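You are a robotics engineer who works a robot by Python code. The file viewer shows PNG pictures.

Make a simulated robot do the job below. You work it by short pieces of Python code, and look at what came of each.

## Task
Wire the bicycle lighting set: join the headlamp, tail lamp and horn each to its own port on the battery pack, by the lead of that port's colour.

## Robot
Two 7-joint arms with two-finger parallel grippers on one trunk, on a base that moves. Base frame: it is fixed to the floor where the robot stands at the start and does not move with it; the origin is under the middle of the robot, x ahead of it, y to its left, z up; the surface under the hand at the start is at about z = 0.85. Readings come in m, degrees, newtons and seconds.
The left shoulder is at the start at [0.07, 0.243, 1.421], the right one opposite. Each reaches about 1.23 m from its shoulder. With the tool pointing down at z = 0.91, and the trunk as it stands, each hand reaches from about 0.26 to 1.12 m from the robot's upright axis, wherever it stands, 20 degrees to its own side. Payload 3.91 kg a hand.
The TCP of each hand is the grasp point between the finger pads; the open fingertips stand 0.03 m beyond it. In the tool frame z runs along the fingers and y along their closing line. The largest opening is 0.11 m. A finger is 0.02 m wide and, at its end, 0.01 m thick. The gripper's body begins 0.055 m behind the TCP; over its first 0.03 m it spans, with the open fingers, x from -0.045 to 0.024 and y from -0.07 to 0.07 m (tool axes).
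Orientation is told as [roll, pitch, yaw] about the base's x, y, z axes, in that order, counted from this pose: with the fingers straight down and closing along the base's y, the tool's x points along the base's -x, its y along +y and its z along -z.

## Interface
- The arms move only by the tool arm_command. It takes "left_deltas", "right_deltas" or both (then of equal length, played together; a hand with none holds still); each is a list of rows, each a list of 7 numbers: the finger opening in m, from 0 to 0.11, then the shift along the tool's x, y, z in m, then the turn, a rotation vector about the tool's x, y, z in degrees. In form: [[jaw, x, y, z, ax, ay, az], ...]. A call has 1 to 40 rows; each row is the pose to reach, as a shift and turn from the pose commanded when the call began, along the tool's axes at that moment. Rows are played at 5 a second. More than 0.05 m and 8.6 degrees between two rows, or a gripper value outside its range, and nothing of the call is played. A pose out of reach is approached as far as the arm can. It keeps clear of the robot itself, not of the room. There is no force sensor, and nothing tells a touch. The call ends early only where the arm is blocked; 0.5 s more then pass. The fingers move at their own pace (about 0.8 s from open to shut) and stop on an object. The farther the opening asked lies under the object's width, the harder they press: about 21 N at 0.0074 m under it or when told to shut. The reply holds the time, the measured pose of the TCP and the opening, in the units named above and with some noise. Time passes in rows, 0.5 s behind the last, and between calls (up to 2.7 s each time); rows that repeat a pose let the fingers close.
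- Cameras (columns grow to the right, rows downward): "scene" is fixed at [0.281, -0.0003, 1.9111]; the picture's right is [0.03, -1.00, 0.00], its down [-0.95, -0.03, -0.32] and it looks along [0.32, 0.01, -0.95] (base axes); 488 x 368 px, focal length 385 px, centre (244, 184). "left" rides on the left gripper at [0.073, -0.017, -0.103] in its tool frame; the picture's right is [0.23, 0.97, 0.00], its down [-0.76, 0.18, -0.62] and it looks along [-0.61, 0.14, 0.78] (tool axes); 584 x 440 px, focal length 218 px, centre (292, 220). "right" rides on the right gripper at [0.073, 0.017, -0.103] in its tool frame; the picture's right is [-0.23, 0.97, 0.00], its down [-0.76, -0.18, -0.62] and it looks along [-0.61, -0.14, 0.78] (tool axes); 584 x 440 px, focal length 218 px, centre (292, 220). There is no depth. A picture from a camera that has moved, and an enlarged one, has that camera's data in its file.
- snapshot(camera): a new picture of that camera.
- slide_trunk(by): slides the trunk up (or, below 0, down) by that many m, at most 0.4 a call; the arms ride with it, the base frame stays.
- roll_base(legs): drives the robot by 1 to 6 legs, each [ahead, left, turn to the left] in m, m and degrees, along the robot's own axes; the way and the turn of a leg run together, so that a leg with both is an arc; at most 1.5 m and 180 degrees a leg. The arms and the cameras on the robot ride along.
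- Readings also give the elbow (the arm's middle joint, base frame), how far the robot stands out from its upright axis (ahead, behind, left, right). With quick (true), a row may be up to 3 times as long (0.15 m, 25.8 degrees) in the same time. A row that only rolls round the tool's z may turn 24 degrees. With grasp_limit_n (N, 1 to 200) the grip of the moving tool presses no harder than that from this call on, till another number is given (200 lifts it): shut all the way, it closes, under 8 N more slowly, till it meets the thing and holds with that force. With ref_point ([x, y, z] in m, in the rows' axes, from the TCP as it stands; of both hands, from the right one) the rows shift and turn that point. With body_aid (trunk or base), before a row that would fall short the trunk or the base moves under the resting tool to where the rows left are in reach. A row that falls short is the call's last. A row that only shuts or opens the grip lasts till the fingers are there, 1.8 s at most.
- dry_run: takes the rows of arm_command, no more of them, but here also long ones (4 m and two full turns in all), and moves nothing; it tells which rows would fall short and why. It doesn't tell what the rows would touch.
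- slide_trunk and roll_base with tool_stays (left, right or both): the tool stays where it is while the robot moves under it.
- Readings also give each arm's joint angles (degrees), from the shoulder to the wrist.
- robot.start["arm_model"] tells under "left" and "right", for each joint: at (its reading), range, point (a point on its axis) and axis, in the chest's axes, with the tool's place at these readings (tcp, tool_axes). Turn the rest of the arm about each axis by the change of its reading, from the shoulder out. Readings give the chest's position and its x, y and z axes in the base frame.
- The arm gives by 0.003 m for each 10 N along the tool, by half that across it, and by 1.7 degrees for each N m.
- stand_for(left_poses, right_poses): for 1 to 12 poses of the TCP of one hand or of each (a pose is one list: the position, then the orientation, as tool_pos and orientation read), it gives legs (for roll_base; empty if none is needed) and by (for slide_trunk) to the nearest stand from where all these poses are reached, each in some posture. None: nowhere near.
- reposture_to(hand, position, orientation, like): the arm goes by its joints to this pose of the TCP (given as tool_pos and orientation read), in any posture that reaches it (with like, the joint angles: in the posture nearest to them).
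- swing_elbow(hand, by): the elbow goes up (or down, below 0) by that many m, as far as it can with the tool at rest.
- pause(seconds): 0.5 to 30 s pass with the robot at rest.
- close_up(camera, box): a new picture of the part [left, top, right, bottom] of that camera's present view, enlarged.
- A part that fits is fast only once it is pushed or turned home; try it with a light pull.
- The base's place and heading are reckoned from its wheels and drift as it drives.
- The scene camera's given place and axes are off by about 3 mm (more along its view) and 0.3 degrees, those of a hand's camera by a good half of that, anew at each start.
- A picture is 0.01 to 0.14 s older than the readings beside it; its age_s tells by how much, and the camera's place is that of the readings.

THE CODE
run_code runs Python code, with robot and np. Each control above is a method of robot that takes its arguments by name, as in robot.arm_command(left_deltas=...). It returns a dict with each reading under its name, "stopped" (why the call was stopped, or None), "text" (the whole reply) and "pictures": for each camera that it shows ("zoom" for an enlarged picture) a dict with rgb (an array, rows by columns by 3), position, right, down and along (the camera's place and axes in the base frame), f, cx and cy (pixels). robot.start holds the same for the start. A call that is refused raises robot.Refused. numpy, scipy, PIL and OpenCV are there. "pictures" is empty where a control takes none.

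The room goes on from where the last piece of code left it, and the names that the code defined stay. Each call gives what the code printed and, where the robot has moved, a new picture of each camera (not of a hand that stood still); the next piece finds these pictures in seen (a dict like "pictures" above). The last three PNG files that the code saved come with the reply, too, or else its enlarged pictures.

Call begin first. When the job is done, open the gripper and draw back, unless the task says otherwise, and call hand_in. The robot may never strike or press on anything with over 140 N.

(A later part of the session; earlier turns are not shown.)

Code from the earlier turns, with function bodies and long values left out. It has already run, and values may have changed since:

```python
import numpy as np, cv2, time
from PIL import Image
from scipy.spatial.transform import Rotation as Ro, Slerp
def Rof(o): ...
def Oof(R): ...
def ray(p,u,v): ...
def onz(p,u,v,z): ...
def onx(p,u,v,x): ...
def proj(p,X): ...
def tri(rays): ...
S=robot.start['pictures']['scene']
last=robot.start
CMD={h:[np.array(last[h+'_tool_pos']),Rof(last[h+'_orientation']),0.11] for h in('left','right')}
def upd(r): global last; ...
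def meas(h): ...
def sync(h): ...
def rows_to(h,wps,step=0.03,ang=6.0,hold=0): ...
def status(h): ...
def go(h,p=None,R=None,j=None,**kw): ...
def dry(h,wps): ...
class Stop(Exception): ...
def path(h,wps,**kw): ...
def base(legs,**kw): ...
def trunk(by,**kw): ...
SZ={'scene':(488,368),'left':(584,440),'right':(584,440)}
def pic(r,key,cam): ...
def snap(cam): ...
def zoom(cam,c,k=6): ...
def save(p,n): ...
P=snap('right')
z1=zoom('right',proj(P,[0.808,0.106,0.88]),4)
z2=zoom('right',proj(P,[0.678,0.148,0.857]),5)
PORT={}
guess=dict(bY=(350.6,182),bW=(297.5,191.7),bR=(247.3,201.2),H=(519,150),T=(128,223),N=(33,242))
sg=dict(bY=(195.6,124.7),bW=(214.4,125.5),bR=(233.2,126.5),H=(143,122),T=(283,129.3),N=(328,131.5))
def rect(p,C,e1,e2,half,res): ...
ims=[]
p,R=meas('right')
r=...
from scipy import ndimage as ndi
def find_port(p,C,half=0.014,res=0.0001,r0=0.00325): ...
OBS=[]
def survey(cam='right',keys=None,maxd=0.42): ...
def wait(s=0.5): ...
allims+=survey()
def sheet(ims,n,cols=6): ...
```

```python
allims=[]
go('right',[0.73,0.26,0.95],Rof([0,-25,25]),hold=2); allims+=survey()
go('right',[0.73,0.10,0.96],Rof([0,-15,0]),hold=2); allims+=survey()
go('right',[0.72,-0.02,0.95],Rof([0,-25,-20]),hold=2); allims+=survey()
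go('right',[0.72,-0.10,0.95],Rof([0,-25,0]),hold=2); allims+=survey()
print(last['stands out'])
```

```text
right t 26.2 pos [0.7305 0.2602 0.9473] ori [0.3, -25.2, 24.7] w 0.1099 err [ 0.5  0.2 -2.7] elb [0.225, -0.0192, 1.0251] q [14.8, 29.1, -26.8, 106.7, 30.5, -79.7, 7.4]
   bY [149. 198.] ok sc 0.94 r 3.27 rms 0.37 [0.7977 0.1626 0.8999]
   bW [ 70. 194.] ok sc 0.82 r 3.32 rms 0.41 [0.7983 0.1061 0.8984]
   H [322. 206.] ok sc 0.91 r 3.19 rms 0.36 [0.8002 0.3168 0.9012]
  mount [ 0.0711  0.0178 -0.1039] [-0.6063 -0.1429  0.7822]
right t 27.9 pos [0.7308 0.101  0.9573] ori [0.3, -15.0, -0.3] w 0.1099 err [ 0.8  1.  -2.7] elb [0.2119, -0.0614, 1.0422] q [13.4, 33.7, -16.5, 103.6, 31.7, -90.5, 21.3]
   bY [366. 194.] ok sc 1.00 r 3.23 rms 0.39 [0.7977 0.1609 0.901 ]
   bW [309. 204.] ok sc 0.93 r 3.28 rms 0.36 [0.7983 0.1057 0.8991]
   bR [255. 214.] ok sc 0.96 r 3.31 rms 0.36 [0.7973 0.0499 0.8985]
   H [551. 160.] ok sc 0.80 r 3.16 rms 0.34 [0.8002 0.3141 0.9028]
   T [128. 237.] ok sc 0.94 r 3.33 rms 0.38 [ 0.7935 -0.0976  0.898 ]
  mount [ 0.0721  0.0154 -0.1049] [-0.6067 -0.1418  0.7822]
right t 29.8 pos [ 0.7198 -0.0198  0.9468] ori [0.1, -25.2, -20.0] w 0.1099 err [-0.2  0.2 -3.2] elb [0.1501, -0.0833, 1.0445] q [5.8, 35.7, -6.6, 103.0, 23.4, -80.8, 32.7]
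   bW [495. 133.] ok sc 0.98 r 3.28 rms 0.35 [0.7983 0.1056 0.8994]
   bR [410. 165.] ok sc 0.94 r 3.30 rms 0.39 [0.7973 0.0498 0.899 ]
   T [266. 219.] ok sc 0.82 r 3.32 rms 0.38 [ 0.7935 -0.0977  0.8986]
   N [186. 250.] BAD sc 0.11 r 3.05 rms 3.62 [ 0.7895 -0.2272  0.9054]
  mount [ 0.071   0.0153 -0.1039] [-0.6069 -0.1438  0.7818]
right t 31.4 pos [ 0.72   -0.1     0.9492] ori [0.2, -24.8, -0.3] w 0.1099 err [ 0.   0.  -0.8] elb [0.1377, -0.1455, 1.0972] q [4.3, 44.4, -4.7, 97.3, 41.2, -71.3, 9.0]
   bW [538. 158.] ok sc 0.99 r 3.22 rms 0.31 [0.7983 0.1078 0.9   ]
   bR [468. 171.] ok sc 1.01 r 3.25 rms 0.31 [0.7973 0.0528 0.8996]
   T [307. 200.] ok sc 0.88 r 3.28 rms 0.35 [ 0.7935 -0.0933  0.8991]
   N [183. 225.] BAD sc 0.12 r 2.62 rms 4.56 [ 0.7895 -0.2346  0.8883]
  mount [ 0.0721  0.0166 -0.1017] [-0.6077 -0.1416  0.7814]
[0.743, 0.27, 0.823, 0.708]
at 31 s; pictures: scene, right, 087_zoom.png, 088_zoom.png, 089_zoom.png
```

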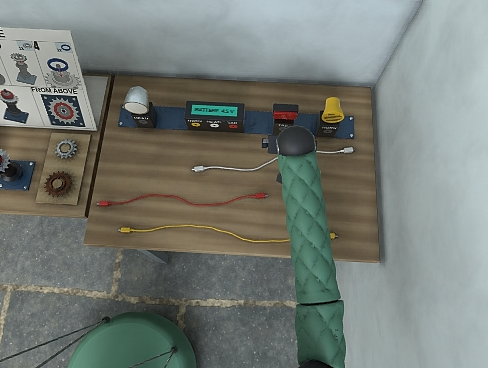

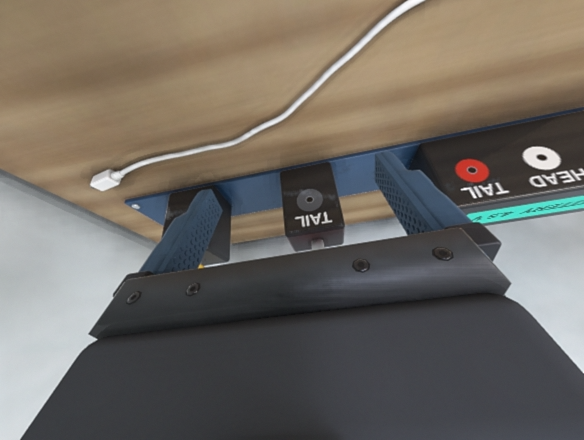

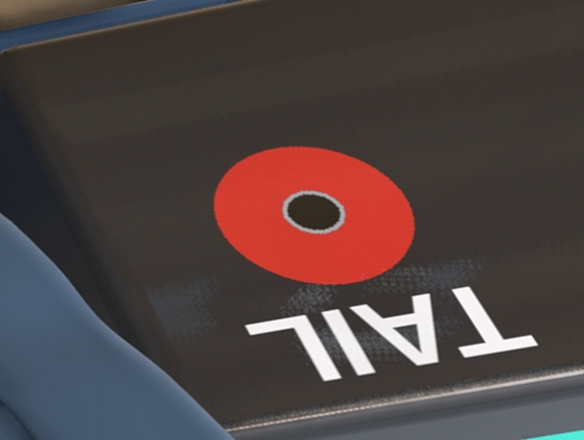

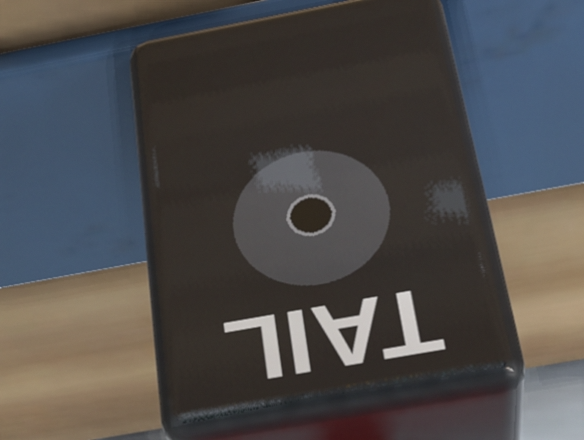

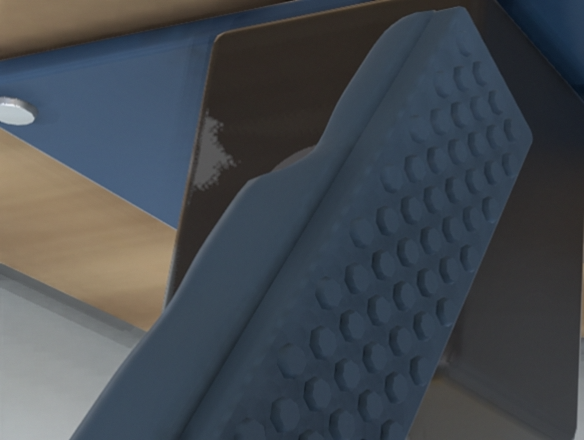

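```python
go('right',[0.70,-0.17,0.95],Rof([0,-25,-15]),hold=2); allims=survey(); print(last['stands out'])
go('right',[0.70,-0.22,0.95],Rof([0,-25,0]),hold=2); allims+=survey(); print(last['stands out'])
from scipy.optimize import least_squares
def camRT(p):
    M=np.array([p['right'],p['down'],p['along']]).T
    U,_,Vt=np.linalg.svd(M); return np.array(p['position']),U@Vt
# nominal mount
ms=[(o['tool'][1].T@(camRT(o['p'])[0]-o['tool'][0]),o['tool'][1].T@camRT(o['p'])[1]) for o in OBS]
mp=np.mean([m[0] for m in ms],0); mR=Ro.from_matrix([m[1] for m in ms]).mean().as_matrix(); print(mp,mR)
keys=list(PORT)
def ba(mode,obs,perview=False):
    ts=sorted(set(o['t'] for o in obs))
    def res(x):
        out=[]
        for o in obs:
            if mode=='cam': c,Rc=camRT(o['p'])
            else: c=o['tool'][0]+o['tool'][1]@mp; Rc=o['tool'][1]@mR
            c=c+Rc@x[:3]; Rc=Rc@Ro.from_rotvec(x[3:6]).as_matrix()
            if perview: i=ts.index(o['t']); c=c+x[24+3*i:27+3*i]
            X=x[6+3*keys.index(o['k']):][:3]; q=Rc.T@(X-c); p=o['p']
            d=np.array([(o['uv'][0]-p['cx'])/p['f'],(o['uv'][1]-p['cy'])/p['f'],1]); d/=np.linalg.norm(d)
            out+=list(np.cross(q,d)*1000)
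        out+=list(x[:3]/0.002*0.3)+list(x[3:6]/0.003*0.3)
        if perview: out+=list(x[24:]/0.001*0.1)
        return np.array(out)
    x0=np.r_[np.zeros(6),np.concatenate([PORT[k] for k in keys]),np.zeros(3*len(ts) if perview else 0)]
    s=least_squares(res,x0,x_scale=0.001)
    e=s.fun[:3*len(obs)].reshape(-1,3)
    print(mode,'rms',np.sqrt((e**2).sum(1).mean()),'dc',s.x[:3]*1000,'dr',np.degrees(s.x[3:6]))
    for i,k in enumerate(keys): print('  ',k,s.x[6+3*i:9+3*i])
    if perview: print(s.x[24:].reshape(-1,3)*1000)
    return s
s1=ba('cam',OBS); s2=ba('tool',OBS); s3=ba('cam',OBS,True); s4=ba('tool',OBS,True)
save(allims[0],'a.png')
```

```text
right t 32.7 pos [ 0.7007 -0.1676  0.9469] ori [0.1, -24.9, -14.9] w 0.1099 err [ 0.7  2.4 -3.1] elb [0.116, -0.1508, 1.1002] q [1.4, 44.6, 0.8, 95.7, 36.8, -72.0, 19.1]
   T [405. 182.] BAD sc 0.11 r 2.72 rms 3.59 [ 0.7935 -0.0884  0.8862]
   N [278. 223.] ok sc 0.89 r 3.28 rms 0.41 [ 0.7895 -0.2245  0.8981]
  mount [ 0.0724  0.0152 -0.1027] [-0.6066 -0.1426  0.7821]
[0.738, 0.27, 0.822, 0.714]
right t 34.4 pos [ 0.7001 -0.2202  0.948 ] ori [0.0, -25.1, -0.2] w 0.1099 err [ 0.1 -0.2 -2. ] elb [0.1123, -0.1847, 1.1326] q [1.2, 49.6, 1.1, 89.9, 49.9, -66.5, -0.8]
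   T [431. 187.] BAD sc 0.43 r 3.50 rms 3.73 [ 0.7935 -0.093   0.9007]
   N [299. 211.] ok sc 0.93 r 3.25 rms 0.35 [ 0.7895 -0.2233  0.9009]
  mount [ 0.0712  0.0162 -0.1032] [-0.6072 -0.1393  0.7822]
[0.722, 0.27, 0.821, 0.764]
[ 0.0714  0.0167 -0.1035] [[-0.2272 -0.7612 -0.6074]
 [ 0.9739 -0.1771 -0.1423]
 [ 0.0007 -0.6238  0.7816]]
cam rms 0.7288931996976455 dc [-0.0857  0.5179 -2.859 ] dr [-0.0807 -0.2391 -0.1021]
   bY [0.7971 0.1606 0.9018]
   bW [0.7953 0.1054 0.9019]
   bR [0.7932 0.0501 0.9022]
   H [0.8    0.3156 0.9025]
   T [ 0.7885 -0.0943  0.903 ]
   N [ 0.785  -0.2237  0.903 ]
tool rms 0.4520907270726923 dc [ 0.3661 -1.7821 -0.354 ] dr [ 0.2253  0.1144 -0.3125]
   bY [0.7957 0.1629 0.8989]
   bW [0.7948 0.1081 0.8987]
   bR [0.7939 0.0531 0.8987]
   H [0.7991 0.317  0.8987]
   T [ 0.7912 -0.0922  0.8983]
   N [ 0.7882 -0.2217  0.8985]
cam rms 0.14047191513696847 dc [-0.0953 -0.1845 -0.4661] dr [-0.1054 -0.2089 -0.0154]
   bY [0.7978 0.1607 0.9007]
   bW [0.7966 0.1054 0.9004]
   bR [0.795  0.0503 0.9004]
   H [0.8018 0.3155 0.9012]
   T [ 0.79   -0.0945  0.9009]
   N [ 0.7859 -0.2238  0.9012]
[[-1.1063  0.0654 -0.7053]
 [-0.1286 -1.1916  0.4553]
 [-0.0829  0.3184  0.2403]
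 [ 1.1941  0.3226  0.3343]
 [ 0.5618 -0.9303  0.404 ]
 [ 0.0274  0.4776 -0.1909]
 [ 0.5741  1.3804 -0.2122]
 [-0.7912 -0.4331  0.0144]
 [ 0.4279 -0.1981  0.9094]
 [-0.6763  0.1886 -1.2494]]
tool rms 0.04613701157274913 dc [ 0.0421 -0.1846 -0.2027] dr [ 0.0526  0.0358 -0.0586]
   bY [0.7972 0.1617 0.9009]
   bW [0.796  0.1069 0.9007]
   bR [0.7949 0.052  0.9005]
   H [0.8009 0.316  0.9013]
   T [ 0.7917 -0.0933  0.8999]
   N [ 0.7882 -0.2228  0.8998]
[[ 0.5113 -0.1046 -0.1604]
 [-0.1041  0.5242  0.6658]
 [ 0.673   0.2661  0.0411]
 [ 0.6533  0.0224  0.1723]
 [ 0.1387 -0.4187  1.0961]
 [-0.4274 -0.3747  0.6598]
 [ 0.3709  0.4335  0.2216]
 [-0.6523 -0.1363 -1.2193]
 [-0.5377 -0.739  -0.2603]
 [-0.6258  0.5272 -1.2165]]
at 34 s; pictures: scene, right, a.png
```

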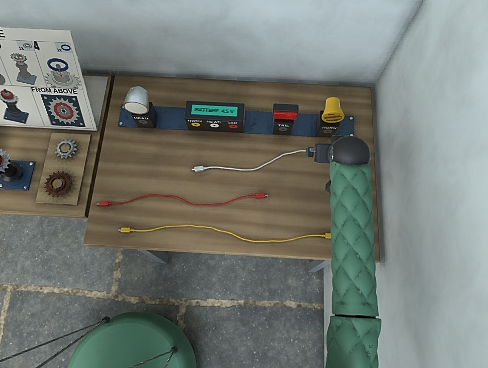

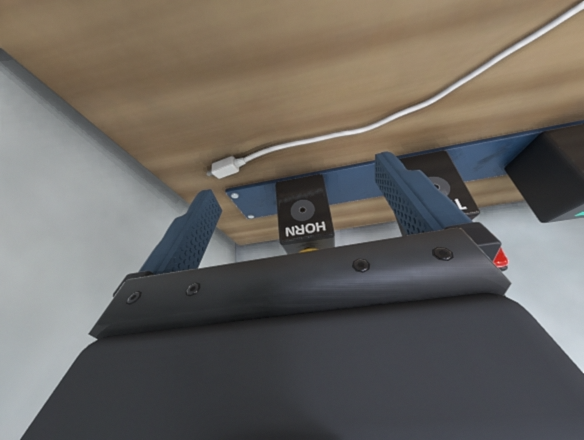

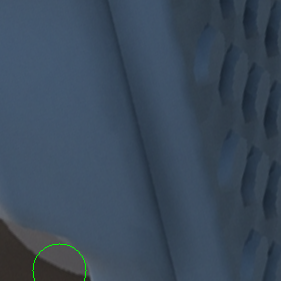

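```python
x=s4.x; MOUNT={'right':(mp+mR@x[:3], mR@Ro.from_rotvec(x[3:6]).as_matrix())}
for i,k in enumerate(keys): PORT[k]=x[6+3*i:9+3*i].copy()
def fix(p):
    cam=p['cam']
    if cam in MOUNT:
        t,R=meas(cam); a,B=MOUNT[cam]; Rc=R@B
        p['position']=t+R@a; p['right'],p['down'],p['along']=Rc.T; p['tool']=(t,R)
    return p
_snap,_zoom=snap,zoom
def snap(cam): return fix(_snap(cam))
def zoom(cam,c,k=6): return fix(_zoom(cam,c,k))
for n,a,b in [('horn',(24,303),(333,117)),('head',(562,234),(136,108)),('tail',(116,284),(285,116))]:
    print(n,tri([ray(P,*a),ray(S,*b)]))
go('right',[0.66,-0.05,0.99],Rof([0,-25,0]))
go('right',[0.68,0.15,0.97],Rof([0,-25,45]))
go('right',[0.68,0.16,0.94],Rof([0,-25,90]),hold=2)
A=snap('right')
za=zoom('right',proj(A,[0.678,0.148,0.857]),4); save(za,'a.png')
```

```text
horn (array([ 0.7986, -0.2261,  0.9723]), [0.0008555144606809257, 0.000855514460681063])
head (array([0.8021, 0.3112, 0.9828]), [0.0008517215094616319, 0.0008517215094616099])
tail (array([ 0.7962, -0.0967,  0.9692]), [0.002080623073006513, 0.0020806230730065177])
right t 36.6 pos [ 0.6592 -0.0494  0.9886] ori [-0.1, -25.1, -0.1] w 0.1099 err [-0.8  0.6 -1.4] elb [0.0885, -0.1589, 1.1023] q [-2.7, 45.8, -1.8, 110.3, 39.5, -75.7, 16.1]
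right t 38.6 pos [0.6816 0.1516 0.9694] ori [-0.2, -24.8, 45.2] w 0.1099 err [ 1.6  1.6 -0.6] elb [0.1735, -0.1328, 1.0875] q [10.0, 43.1, -21.8, 110.5, 50.6, -75.4, -15.5]
right t 40.7 pos [0.6798 0.1595 0.9383] ori [-0.2, -25.0, 89.9] w 0.1099 err [-0.2 -0.5 -1.7] elb [0.2246, -0.1444, 1.119] q [18.4, 45.5, -31.4, 101.0, 69.6, -79.9, -61.8]
at 41 s; pictures: scene, right, a.png
```

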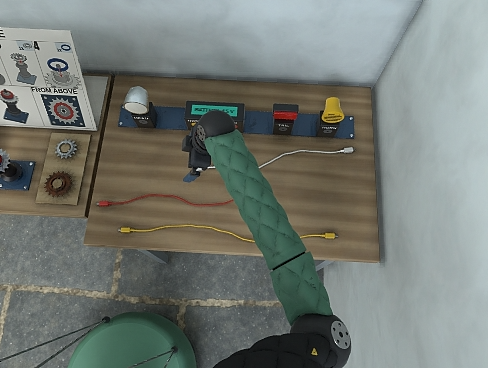

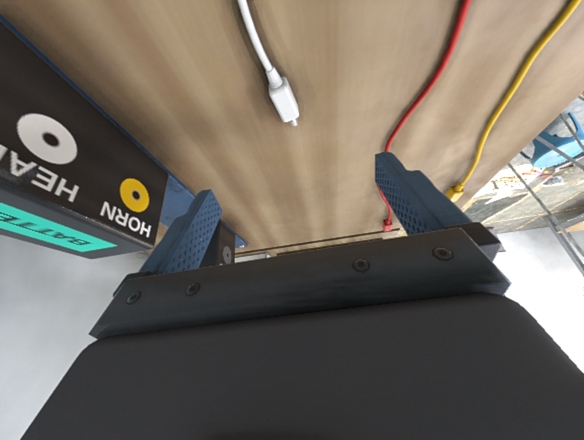

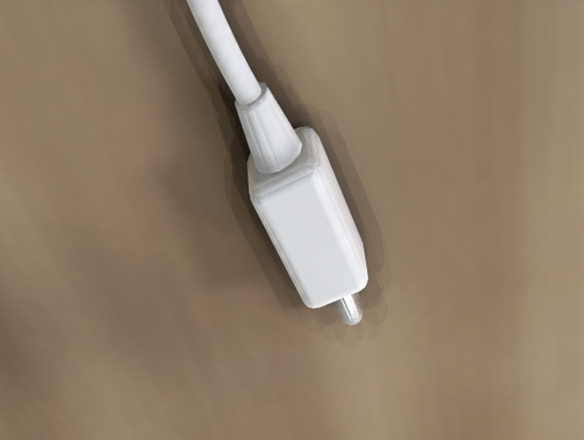

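```python
go('right',[0.66,0.14,0.93],Rof([0,-25,45]),hold=2)
zb=zoom('right',proj(snap('right'),[0.677,0.150,0.857]),4); save(zb,'a.png')
go('right',[0.66,0.145,0.93],Rof([0,-20,0]),hold=2)
zc=zoom('right',proj(snap('right'),[0.677,0.150,0.857]),4); save(zc,'b.png')
```

```text
right t 42.8 pos [0.6598 0.1402 0.9299] ori [0.1, -25.1, 44.9] w 0.1099 err [-0.2  0.2 -0.1] elb [0.1485, -0.136, 1.0867] q [6.2, 43.9, -21.8, 109.2, 50.2, -70.8, -17.1]
right t 44.9 pos [0.6603 0.1454 0.9293] ori [0.2, -20.0, -0.2] w 0.1099 err [ 0.3  0.4 -0.7] elb [0.1366, -0.0545, 1.021] q [4.1, 32.8, -16.8, 112.2, 24.9, -85.1, 25.7]
at 45 s; pictures: scene, right, a.png, b.png
```

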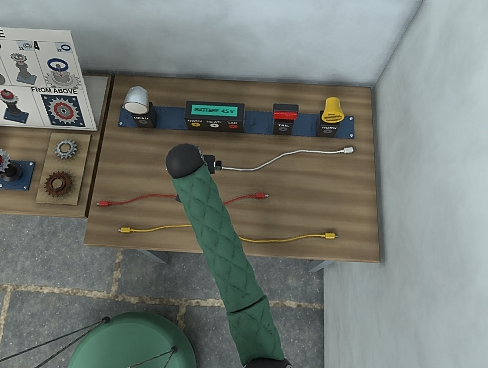

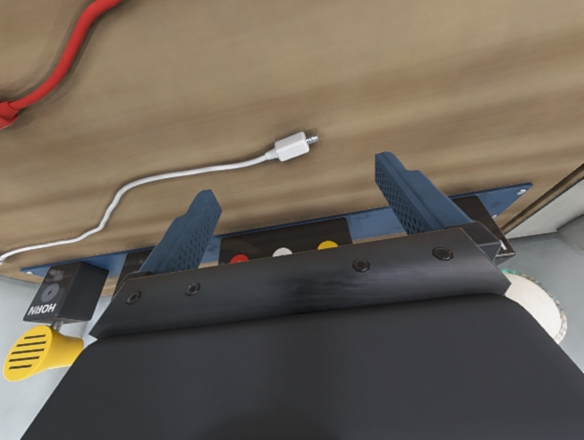

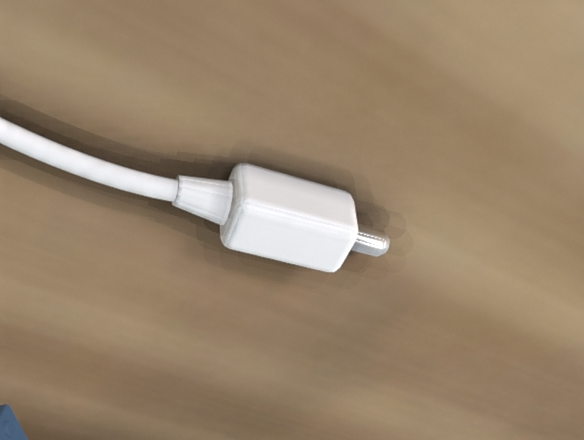

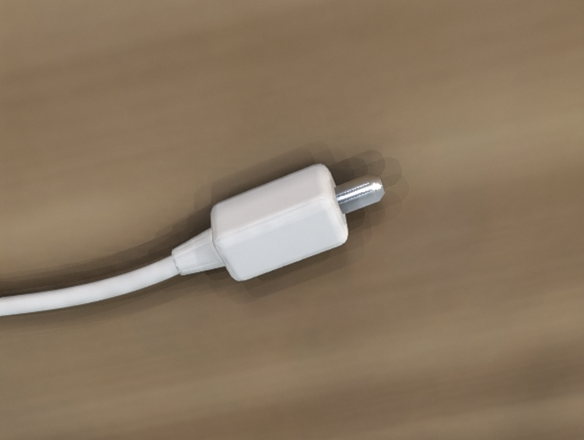

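```python
DIM=dict(L=0.026,W=0.014,H=0.014,r=0.0018,b=0.011,rb=0.0027,s=0.013,s1=0.005,s2=0.003)
def sdf(q,D):
    h=np.array([D['L'],D['W'],D['H']])/2-D['r']; a=np.abs(q)-h
    box=np.linalg.norm(np.maximum(a,0),axis=-1)+np.minimum(a.max(-1),0)-D['r']
    rho=np.hypot(q[...,1],q[...,2]); rr=0.0015
    ax=np.abs(q[...,0]-(D['L']/2+D['b'])/2)-((D['L']/2+D['b'])/2-rr); ar=rho-(D['rb']-rr)
    bar=np.hypot(np.maximum(ax,0),np.maximum(ar,0))+np.minimum(np.maximum(ax,ar),0)-rr
    t=np.clip((-q[...,0]-D['L']/2)/D['s'],0,1); rad=D['s1']+(D['s2']-D['s1'])*t
    ax=np.abs(q[...,0]+D['L']/2+D['s']/2-0.001)-(D['s']/2+0.001); ar=rho-rad
    rel=np.hypot(np.maximum(ax,0),np.maximum(ar,0))+np.minimum(np.maximum(ax,ar),0)
    return np.minimum(np.minimum(box,bar),rel)
def raymin(o,d,c,R,D):
    o=(o-c)@R; d=d@R; t0=-(o*d).sum(-1)
    g=np.linspace(-0.035,0.035,71); ts=t0[:,None]+g
    for w in (0.001,0.0001):
        s=sdf(o[...,None,:]+ts[...,None]*d[:,None],D); tb=ts[np.arange(len(d)),s.argmin(1)]
        ts=tb[:,None]+np.linspace(-w,w,21)
    s=sdf(o[...,None,:]+ts[...,None]*d[:,None],D); i=s.argmin(1)
    return s.min(1),o+ts[np.arange(len(d)),i][:,None]*d
def rays(p,uv):
    d=np.array(p['along'])+np.outer((uv[:,0]-p['cx'])/p['f'],p['right'])+np.outer((uv[:,1]-p['cy'])/p['f'],p['down'])
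    return np.tile(np.array(p['position']),(len(uv),1)),d/np.linalg.norm(d,axis=1)[:,None]
def mask_of(p,col):
    im=cv2.GaussianBlur(p['rgb'],(0,0),0.8).astype('f4')+1; r,g,b=im[...,0],im[...,1],im[...,2]
    metal=(b/r>0.84)
    if col=='W': m=metal
    elif col=='R': m=metal|(g/r<0.55)
    else: m=metal|(b/r<0.38)
    m=cv2.morphologyEx(m.astype('u1'),cv2.MORPH_CLOSE,np.ones((3,3),'u1'))
    return m
def contour_near(p,col,c):
    m=mask_of(p,col); n,lab=cv2.connectedComponents(m); u=proj(p,c)
    yy,xx=np.nonzero(m); i=np.argmin((xx-u[0])**2+(yy-u[1])**2)
    cs,_=cv2.findContours((lab==lab[yy[i],xx[i]]).astype('u1'),cv2.RETR_EXTERNAL,cv2.CHAIN_APPROX_NONE)
    uv=max(cs,key=len)[:,0,:].astype(float)+0.5
    H,W=m.shape; return uv[(uv[:,0]>2)&(uv[:,0]<W-2)&(uv[:,1]>2)&(uv[:,1]<H-2)][::3]
def Rp(yaw,pitch=0,roll=0): return Ro.from_euler('xyz',[roll,pitch,yaw],degrees=True).as_matrix()
def overlay(p,c,R,D=None,col=(0,255,0),im=None):
    D=D or DIM; im=p['rgb'].copy() if im is None else im; H,W=im.shape[:2]
    pts=np.array([proj(p,c+R@np.array([a,b,e])) for a in(-.03,.028) for b in(-.01,.01) for e in(-.01,.01)])
    lo=np.clip(pts.min(0),0,[W-1,H-1]).astype(int); hi=np.clip(pts.max(0),0,[W-1,H-1]).astype(int)
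    st=3; xs=np.arange(lo[0],hi[0],st); ys=np.arange(lo[1],hi[1],st)
    if len(xs)<2 or len(ys)<2: return im
    uv=np.stack(np.meshgrid(xs,ys),-1).reshape(-1,2)+0.5
    s=raymin(*rays(p,uv),c,R,D)[0].reshape(len(ys),len(xs)).astype('f4')
    gx,gy=np.meshgrid(np.arange(lo[0],xs[-1]),np.arange(lo[1],ys[-1]))
    s=cv2.remap(s,((gx-lo[0])/st).astype('f4'),((gy-lo[1])/st).astype('f4'),cv2.INTER_LINEAR)
    cs,_=cv2.findContours((s<0).astype('u1'),cv2.RETR_LIST,cv2.CHAIN_APPROX_NONE)
    cv2.drawContours(im,[k+lo for k in cs],-1,col,1); return im
c0=np.array([0.676,0.152,0.857]); views=[za,zb,zc]
RS=[rays(p,contour_near(p,'W',c0)) for p in views]
dk=['L','W','H','r','b','rb','s1','s2']
x=np.r_[c0*1000,90,0,0,[DIM[k]*1000 for k in dk],np.zeros(9)]
for it in range(3):
    D=dict(DIM,**{k:x[6+i]/1000 for i,k in enumerate(dk)})
    sel=[raymin(o,d,x[:3]/1000,Rp(*x[3:6]),D) for o,d in RS]
    sel=[(q[:,0]>-D['L']/2-0.009)&(np.abs(s)<0.008) for s,q in sel]
    def res(x):
        D=dict(DIM,**{k:x[6+i]/1000 for i,k in enumerate(dk)})
        return np.concatenate([raymin(o[m]+x[14+3*j:17+3*j]/1000,d[m],x[:3]/1000,Rp(*x[3:6]),D)[0]*1000 for j,((o,d),m) in enumerate(zip(RS,sel))]+[x[14:]*0.5])
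    s=least_squares(res,x,loss='soft_l1',f_scale=0.2,diff_step=None,max_nfev=30); x=s.x
print(x[:6],dict(zip(dk,x[6:14].round(2))),x[14:],np.sqrt(np.mean(s.fun**2)))
D=dict(DIM,**{k:x[6+i]/1000 for i,k in enumerate(dk)})
save(np.hstack([overlay(p,x[:3]/1000-x[14+3*j:17+3*j]/1000,Rp(*x[3:6]),D) for j,p in enumerate(views)]),'a.png')
```

```text
[674.7227 147.652  860.4666  99.4487  -0.8656   1.0933] {'L': np.float64(25.67), 'W': np.float64(12.87), 'H': np.float64(13.0), 'r': np.float64(2.71), 'b': np.float64(8.89), 'rb': np.float64(2.09), 's1': np.float64(4.19), 's2': np.float64(2.36)} [-0.3991 -0.033   0.6473  0.1545  0.0206 -0.2104  0.1475  0.0122 -0.1669] 0.14493185561029476
at 45 s; pictures: a.png
```

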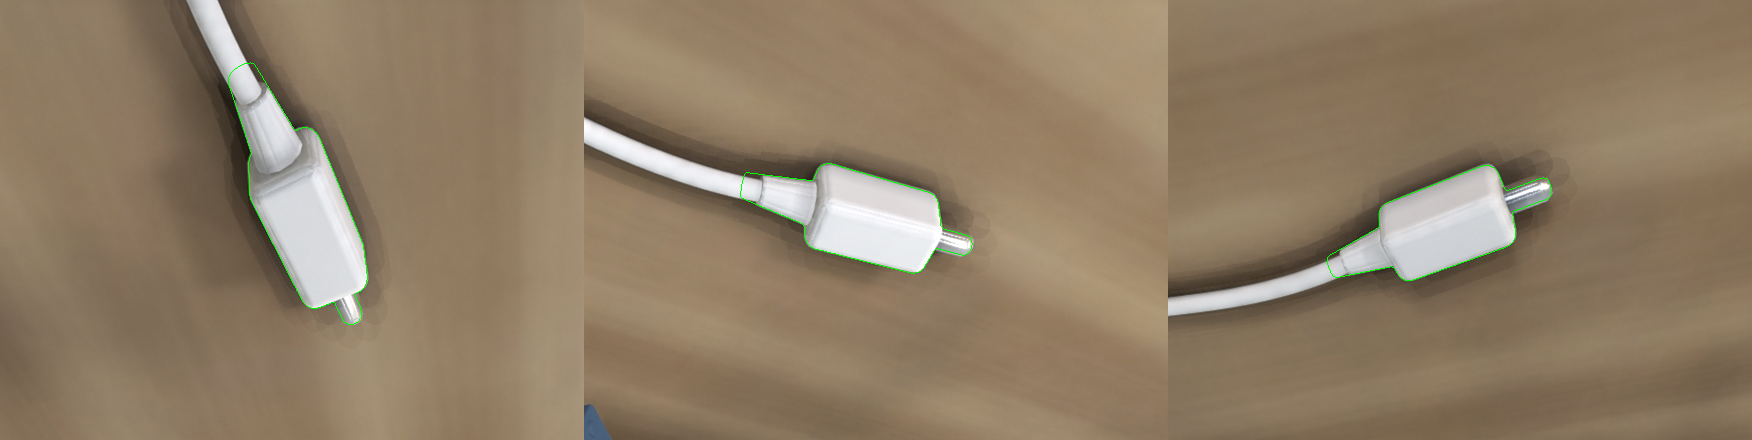

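```python
DIM.update(L=0.026,W=0.013,H=0.013,r=0.0025,b=0.009,rb=0.0022,s=0.010,s1=0.0043,s2=0.0029)
ZT=0.854
cW=x[:3]/1000; yawW=x[3]
TH=25
go('right',[0.675,0.13,0.93],Rof([0,-TH,yawW]),0.04,hold=2)
A=snap('right'); t,R=meas('right')
z=zoom('right',proj(A,t+R@np.array([0,0,0.015])),3.5); save(z,'a.png'); zf=z
print(z['f'],z['cx'],z['cy'])
```

```text
right t 48.9 pos [0.6745 0.1307 0.9285] ori [0.0, -25.1, 99.5] w 0.0407 err [-0.5  0.7 -1.5] elb [0.2212, -0.1512, 1.1293] q [18.9, 46.9, -31.8, 98.1, 73.1, -82.3, -73.8]
762.6 292.0 310.8
at 49 s; pictures: scene, right, a.png
```

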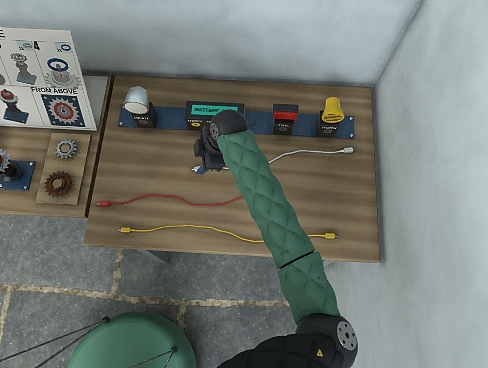

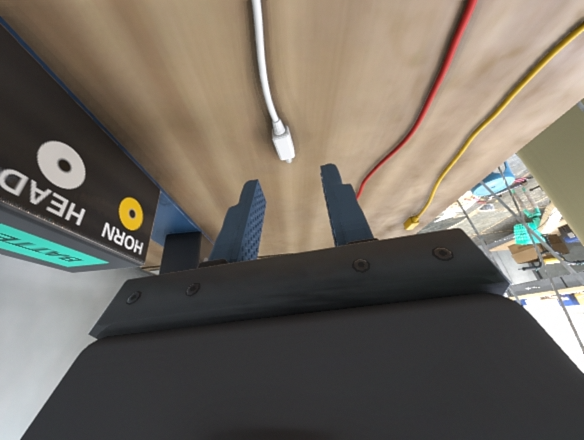

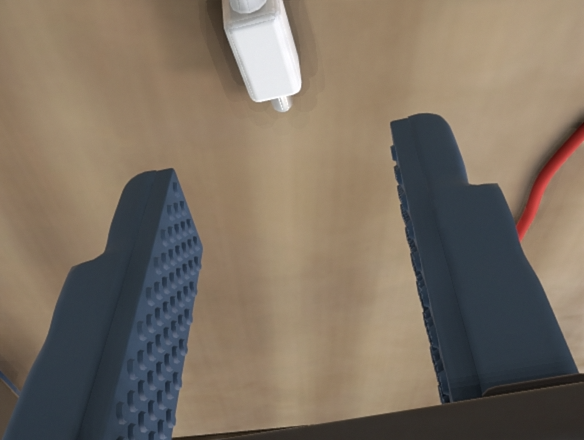

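```python
def intool_y(p,u,v,y):
    t,R=p['tool']; o,d=ray(p,u,v); o=R.T@(o-t); d=R.T@d; return o+d*(y-o[1])/d[1]
for uv in [(173,168),(203,248),(103,439),(173,437)]:
    print(uv,intool_y(zf,*uv,-0.021))
def intool_x(p,u,v,x):
    t,R=p['tool']; o,d=ray(p,u,v); o=R.T@(o-t); d=R.T@d; return o+d*(x-o[0])/d[0]
for uv in [(173,168),(390,122),(438,113),(135,178),(497,184),(72,267)]: print(uv,intool_x(zf,*uv,0.010))
def fit_table(views,col,c0,yaw0,free_z=False,show='a.png'):
    RS=[rays(p,contour_near(p,col,c0)) for p in views]
    x=np.r_[np.array(c0[:2])*1000,yaw0,(ZT+0.0065)*1000,0]
    def pose(x): return np.r_[x[:2],x[3]]/1000,Rp(x[2],0,x[4])
    for it,lim in enumerate((0.02,0.008,0.003,0.0015)):
        sel=[raymin(o,d,*pose(x),DIM) for o,d in RS]
        sel=[(q[:,0]>-DIM['L']/2-0.008)&(np.abs(s)<lim) for s,q in sel]
        def res(x): return np.concatenate([raymin(o[m],d[m],*pose(x),DIM)[0]*1000+0.07 for (o,d),m in zip(RS,sel)]+[[(x[3]-(ZT+0.0065)*1000)*(0.3 if free_z else 5),x[4]*0.1]])
        s=least_squares(res,x,loss='soft_l1',f_scale=0.3,max_nfev=25); x=s.x
    c,R=pose(x); print('plug',c,'yaw %.1f roll %.1f'%(x[2],x[4]),'rms %.2f'%np.sqrt(np.mean(s.fun**2)),'n',len(s.fun))
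    if show: save(np.hstack([overlay(p,c,R) for p in views]),show)
    return c,x[2]
z=zoom('right',proj(A,cW),5)
fit_table([z],'W',cW,yawW)
```

```text
(173, 168) [ 0.0095 -0.021   0.0267]
(203, 248) [-0.0096 -0.021   0.0272]
(103, 439) [ 0.0095 -0.021  -0.0416]
(173, 437) [-0.01   -0.021  -0.0241]
(173, 168) [ 0.01   -0.0207  0.0256]
(390, 122) [0.01   0.0205 0.0255]
(438, 113) [0.01   0.0291 0.0251]
(135, 178) [ 0.01   -0.0281  0.0248]
(497, 184) [ 0.01    0.0338 -0.0026]
(72, 267) [ 0.01   -0.0343 -0.0023]
plug [0.6751 0.1467 0.8604] yaw 99.4 roll -0.2 rms 0.17 n 160
at 49 s; pictures: a.png
```

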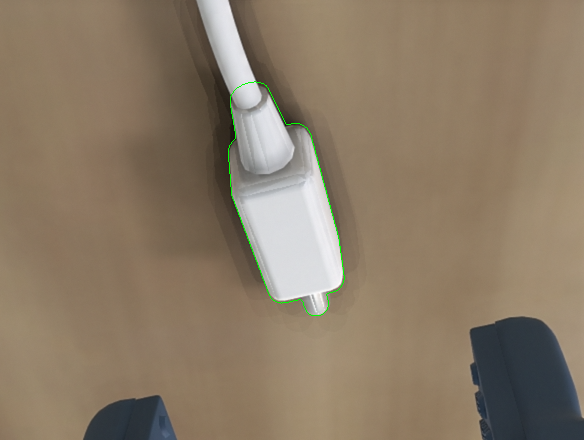

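```python
G=np.array([0,0,0.0255])
def settle(h,p,R,j=None,n=2,tol=0.0005):
    for i in range(n):
        pm,Rm=meas(h); e=p-pm; er=Ro.from_matrix(R@Rm.T).as_rotvec()
        if np.linalg.norm(e)<tol and np.degrees(np.linalg.norm(er))<0.3: break
        go(h,CMD[h][0]+e,Ro.from_rotvec(er).as_matrix()@CMD[h][1],j,hold=1,quiet=True)
    pm,Rm=meas(h); print('settled',pm,'e',(p-pm)*1000,last[h+'_orientation'])
def grasp_pose(c,yaw):
    R=Rof([0,-TH,yaw]); return np.array([c[0],c[1],ZT+0.0065])-R@G,R
cW=np.array([0.6749,0.1472,0.8605])
pg,Rg=grasp_pose(cW,99.4); print(pg)
go('right',pg+[0,0,0.008],Rg,0.035,step=0.015,hold=2)
settle('right',pg+[0,0,0.004],Rg,n=1)
A=snap('right'); z=zoom('right',proj(A,cW),5)
fit_table([z],'W',cW,99.4)
```

```text
[0.6767 0.1366 0.8836]
right t 50.0 pos [0.6765 0.1372 0.8906] ori [0.1, -25.1, 99.5] w 0.035 err [-0.1601  0.6321 -1.0108] elb [0.2243, -0.1387, 1.1149] q [18.4, 45.0, -33.1, 94.9, 71.5, -80.2, -75.7]
settled [0.6763 0.1367 0.888 ] e [ 0.3601 -0.1321 -0.3892] [0.1, -25.1, 99.5]
plug [0.6755 0.148  0.8591] yaw 99.1 roll -3.5 rms 0.61 n 164
at 51 s; pictures: scene, right, a.png
```

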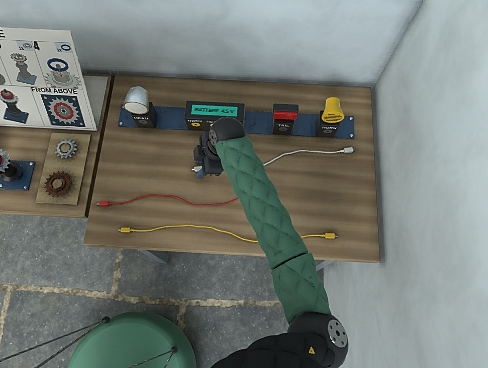

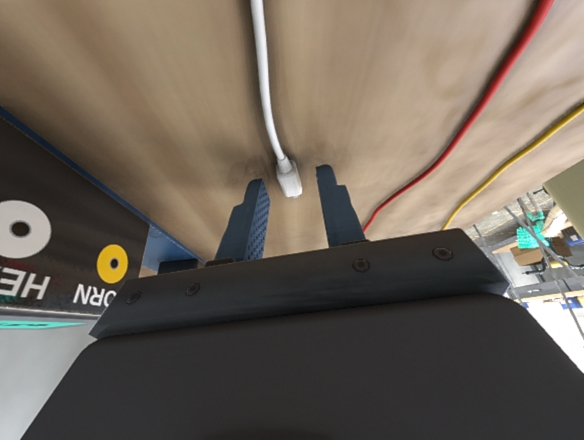

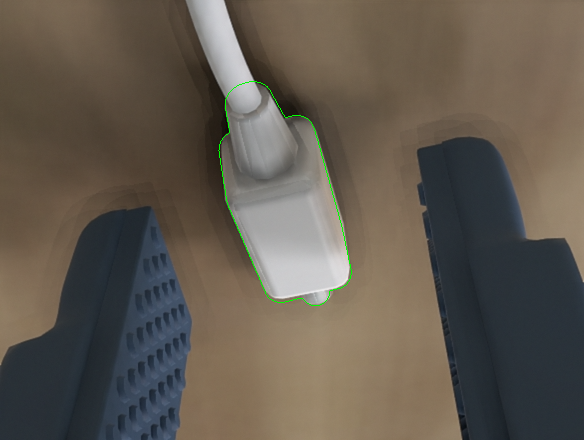

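```python
go('right',CMD['right'][0]+[0,0,-0.0042],hold=1)
go('right',j=0.0,hold=2)
z0=zoom('right',proj(snap('right'),cW),6)
go('right',CMD['right'][0]+[0,0,0.045],step=0.012,hold=1)
t,R=meas('right'); z=zoom('right',proj(snap('right'),t+R@G),6)
Rpl=Rof([0,-TH,0]).T@Rp(0)   # nominal plug axes in the tool frame
save(np.hstack([z0['rgb'],z['rgb'],overlay(z,t+R@G,R@Rpl)]),'a.png')
```

```text
right t 51.0 pos [0.6768 0.1369 0.8836] ori [0.1, -25.1, 99.5] w 0.035 err [-0.0203  0.9641 -0.8217] elb [0.2223, -0.1378, 1.1103] q [18.3, 44.7, -33.3, 94.2, 71.3, -79.8, -76.2]
right t 52.2 pos [0.677  0.1367 0.884 ] ori [0.2, -25.1, 99.4] w 0.0118 err [ 0.1797  0.7641 -0.4217] elb [0.2234, -0.1378, 1.113] q [18.3, 44.7, -33.3, 94.2, 71.3, -79.9, -76.2]
right t 53.4 pos [0.6766 0.1358 0.9285] ori [0.1, -25.0, 99.3] w 0.0118 err [-0.2203 -0.1359 -0.9217] elb [0.2263, -0.1497, 1.1297] q [19.3, 46.5, -32.2, 97.9, 72.9, -82.4, -73.4]
at 53 s; pictures: scene, right, a.png
```

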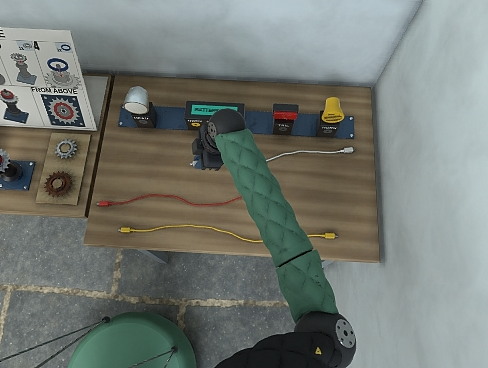

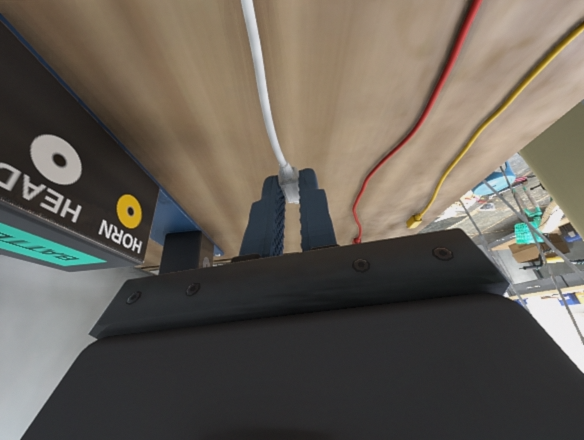

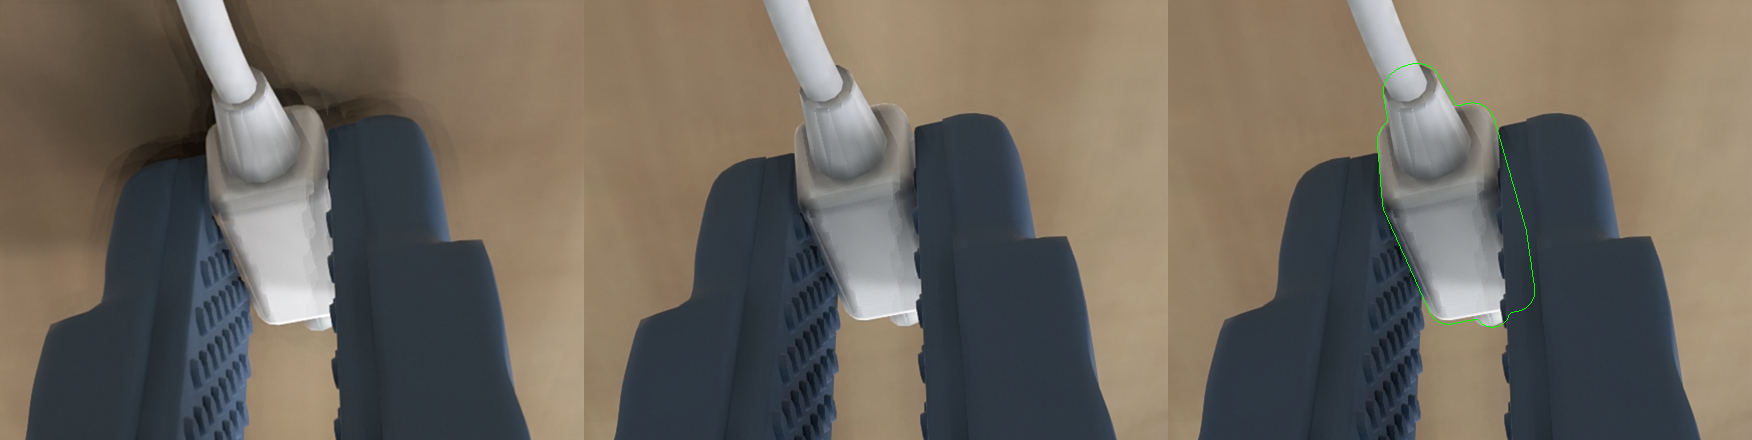

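```python
go('right',[0.64,0.22,0.93],Rof([0,-TH,99]),step=0.015)
go('right',[0.615,0.34,0.93],Rof([0,-TH,95]),step=0.015,hold=1)
```

```text
right t 55.4 pos [0.6403 0.2196 0.9287] ori [0.0, -25.0, 98.8] w 0.0118 err [ 0.3 -0.4 -1.3] elb [0.2226, -0.1274, 1.1013] q [17.5, 43.3, -34.6, 105.0, 67.6, -82.2, -64.6]
right t 58.0 pos [0.6142 0.3406 0.9279] ori [0.0, -24.9, 95.2] w 0.0118 err [-0.8  0.6 -2.1] elb [0.233, -0.0659, 1.0557] q [17.8, 35.4, -39.2, 109.4, 58.2, -82.9, -51.7]
at 58 s; pictures: scene, right
```

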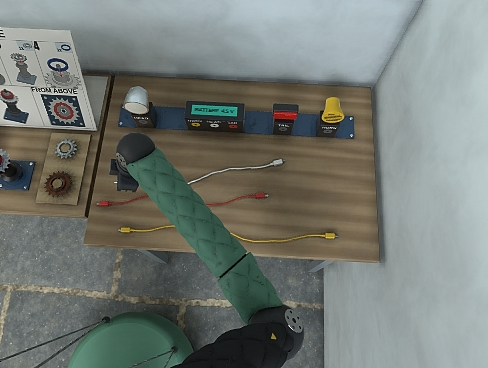

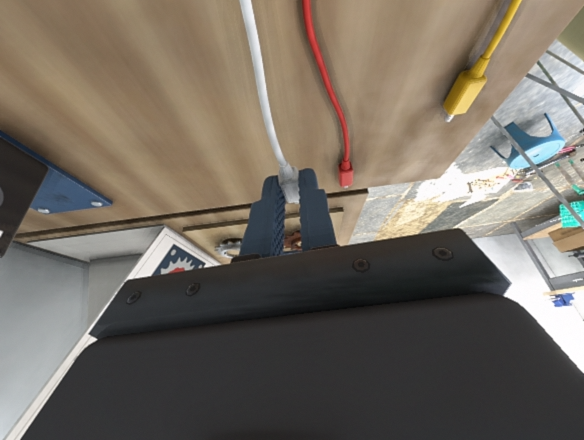

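```python
YP=-1.35; NP=Rp(YP)[:,0]
TIP=G+Rpl[:,0]*0.022
def ins_pose(k,gap,tip=None,off=(0,0,0)):
    R=Rof([0,-TH,YP]); tip=TIP if tip is None else tip
    return PORT[k]-NP*gap-R@tip+np.array(off),R
go('right',[0.65,0.35,0.93],Rof([0,-TH,50]),step=0.015,ang=5)
p,R=ins_pose('H',0.025)
go('right',p,R,step=0.015,ang=5,hold=2)
settle('right',p,R,n=1)
t,R=meas('right'); A=snap('right'); z=zoom('right',proj(A,t+R@(G+Rpl[:,0]*0.01)),6)
im=overlay(z,t+R@G,R@Rpl); cv2.circle(im,tuple(proj(z,PORT['H']).astype(int)),3,(255,0,0),-1)
save(np.hstack([z['rgb'],im]),'a.png')
```

```text
right t 60.3 pos [0.6512 0.3512 0.9294] ori [0.0, -25.0, 50.1] w 0.0118 err [ 1.2  1.2 -0.6] elb [0.1988, -0.0069, 1.0104] q [11.4, 27.7, -31.8, 111.8, 35.3, -79.9, -11.2]
right t 63.1 pos [0.744  0.3172 0.9228] ori [0.2, -24.9, -1.6] w 0.0118 err [ 0.8143 -0.1237 -1.6223] elb [0.2172, 0.1063, 0.9762] q [12.7, 14.5, -23.3, 103.3, 7.5, -86.1, 27.1]
settled [0.7439 0.3166 0.9242] e [-0.7143  0.7237  0.2223] [0.1, -24.9, -1.5]
at 64 s; pictures: scene, right, a.png
```

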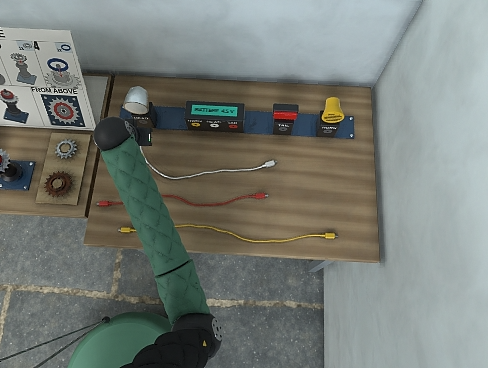

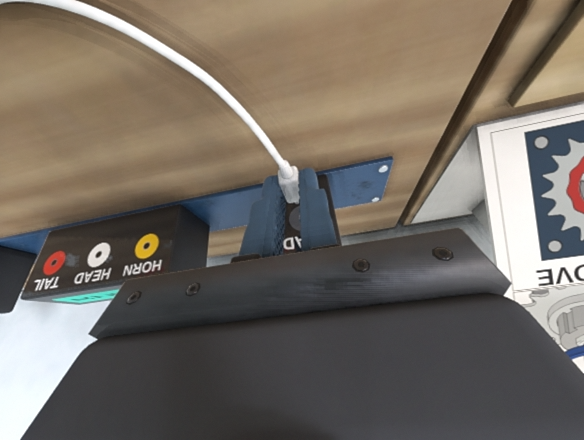

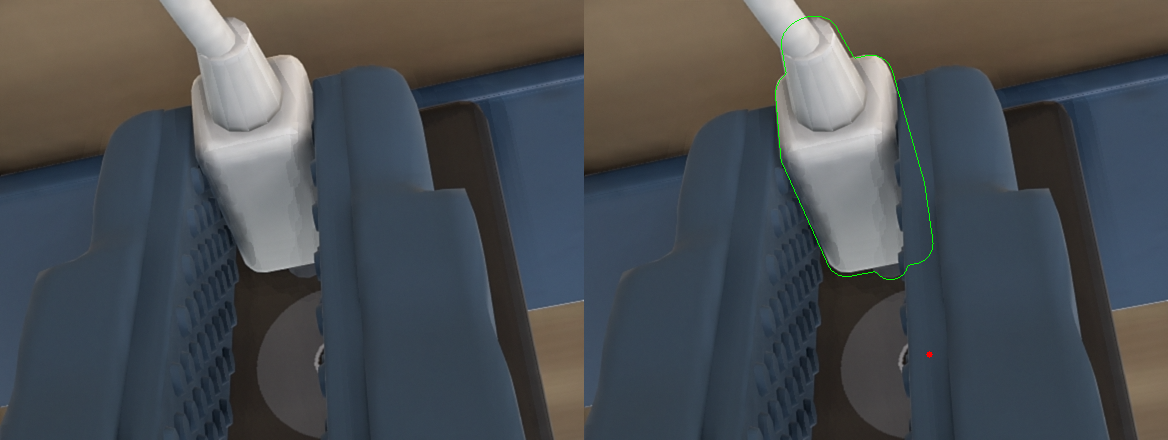

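```python
def check(k,tip=None,name='a.png'):
    tip=TIP if tip is None else tip
    t,R=meas('right'); A=snap('right'); z=zoom('right',proj(A,(t+R@G+PORT[k])/2),6)
    e1=-Rp(YP)[:,1]; e2=np.array([0,0,-1.]); res=0.00008; half=0.018
    im=rect(z,PORT[k],e1,e2,half,res); c0=(im.shape[0]-1)//2
    T=t+R@tip-PORT[k]; print('tip rel port: ahead %.2f left %.2f up %.2f'%(T@NP*1000,-T@e1*1000,T[2]*1000))
    g=cv2.GaussianBlur(im,(0,0),1.0).astype('f4').sum(2)
    th=np.radians(np.arange(0,360,3.)); rs=np.arange(0.010,0.015,res/2)/res
    prof=ndi.map_coordinates(np.log(g+30),[c0+np.outer(np.sin(th),rs),c0+np.outer(np.cos(th),rs)],order=1)
    dp=-np.gradient(prof,axis=1); ri=rs[dp.argmax(1)]; st=dp.max(1)
    pts=np.c_[ri*np.cos(th),ri*np.sin(th)]; best=None
    for dx in np.arange(-28,29,1.):
        for dy in np.arange(-28,29,1.):
            e=np.hypot(pts[:,0]-dx,pts[:,1]-dy)-0.01255/res; sc=(np.exp(-(e/1.5)**2)*(st>0.015)).sum()
            if best is None or sc>best[0]: best=(sc,dx,dy,(np.abs(e)<2.5)&(st>0.015))
    m=best[3]; s=least_squares(lambda x:np.hypot(pts[m,0]-x[0],pts[m,1]-x[1])-0.01255/res,best[1:3]); d=s.x*res
    print('disc seen off prediction: left %.2f up %.2f  (n=%d)'%(-d[0]*1000,-d[1]*1000,m.sum()))
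    for q in pts[m]: cv2.circle(im,tuple((q+c0).round().astype(int)),2,(255,0,255),-1)
    for r_ in(0.00325,0.01255): cv2.circle(im,(c0,c0),int(r_/res),(0,255,0),1)
    o=overlay(z,t+R@G,R@Rpl); im=cv2.resize(im,(440,440))
    save(np.hstack([z['rgb'],o,im]),name)
    return PORT[k]+e1*d[0]+e2*d[1]
p,R=ins_pose('H',0.004)
go('right',CMD['right'][0]+p-meas('right')[0],step=0.008,hold=2)
settle('right',p,R,n=2,tol=0.0004)
seenP=check('H')
```

```text
right t 64.9 pos [0.7624 0.3173 0.9253] ori [0.1, -24.9, -1.5] w 0.0118 err [-0.2513 -0.3762 -0.9668] elb [0.2343, 0.1131, 0.9772] q [14.5, 13.9, -23.3, 101.0, 7.9, -85.7, 26.5]
settled [0.7652 0.3175 0.9247] e [-1.0201 -0.6711 -0.2777] [-0.3, -25.2, -1.4]
tip rel port: ahead -2.92 left 0.48 up 0.39
disc seen off prediction: left 0.81 up 0.49  (n=18)
at 66 s; pictures: scene, right, a.png
```

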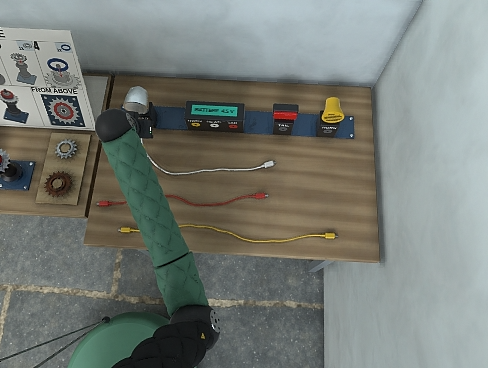

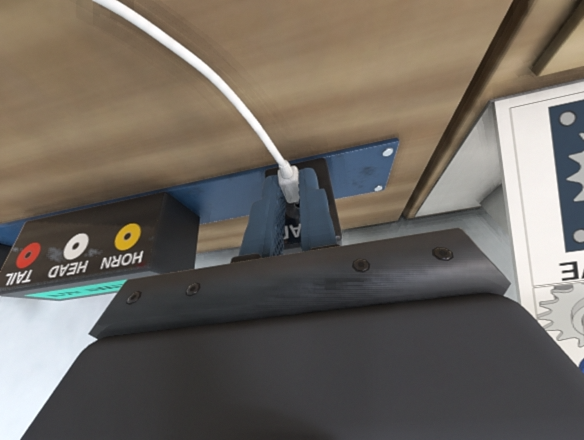

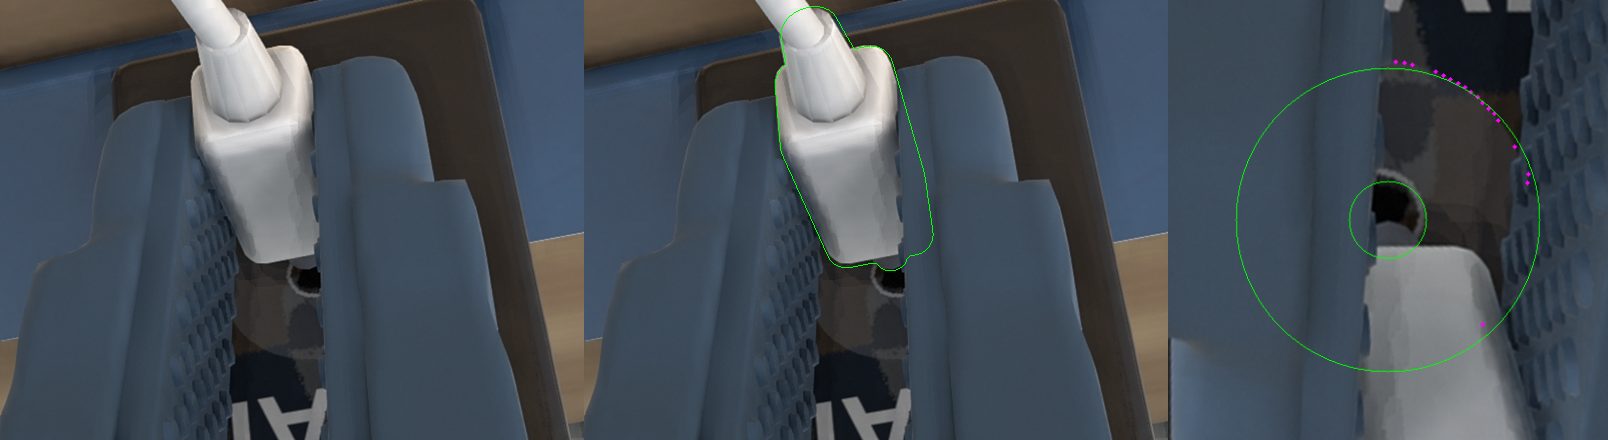

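```python
go('right',CMD['right'][0]+NP*0.007+[0,0.0002,0],step=0.0015,hold=1)
seenP=check('H')
```

```text
right t 67.6 pos [0.7703 0.3175 0.9256] ori [-0.2, -25.0, -1.4] w 0.0118 err [-1.3092  0.1309 -0.8113] elb [0.2432, 0.1125, 0.9808] q [15.3, 13.8, -23.3, 100.0, 7.9, -85.5, 26.2]
tip rel port: ahead 2.10 left 0.67 up 1.18
disc seen off prediction: left 0.57 up 0.52  (n=17)
at 68 s; pictures: scene, right, a.png
```

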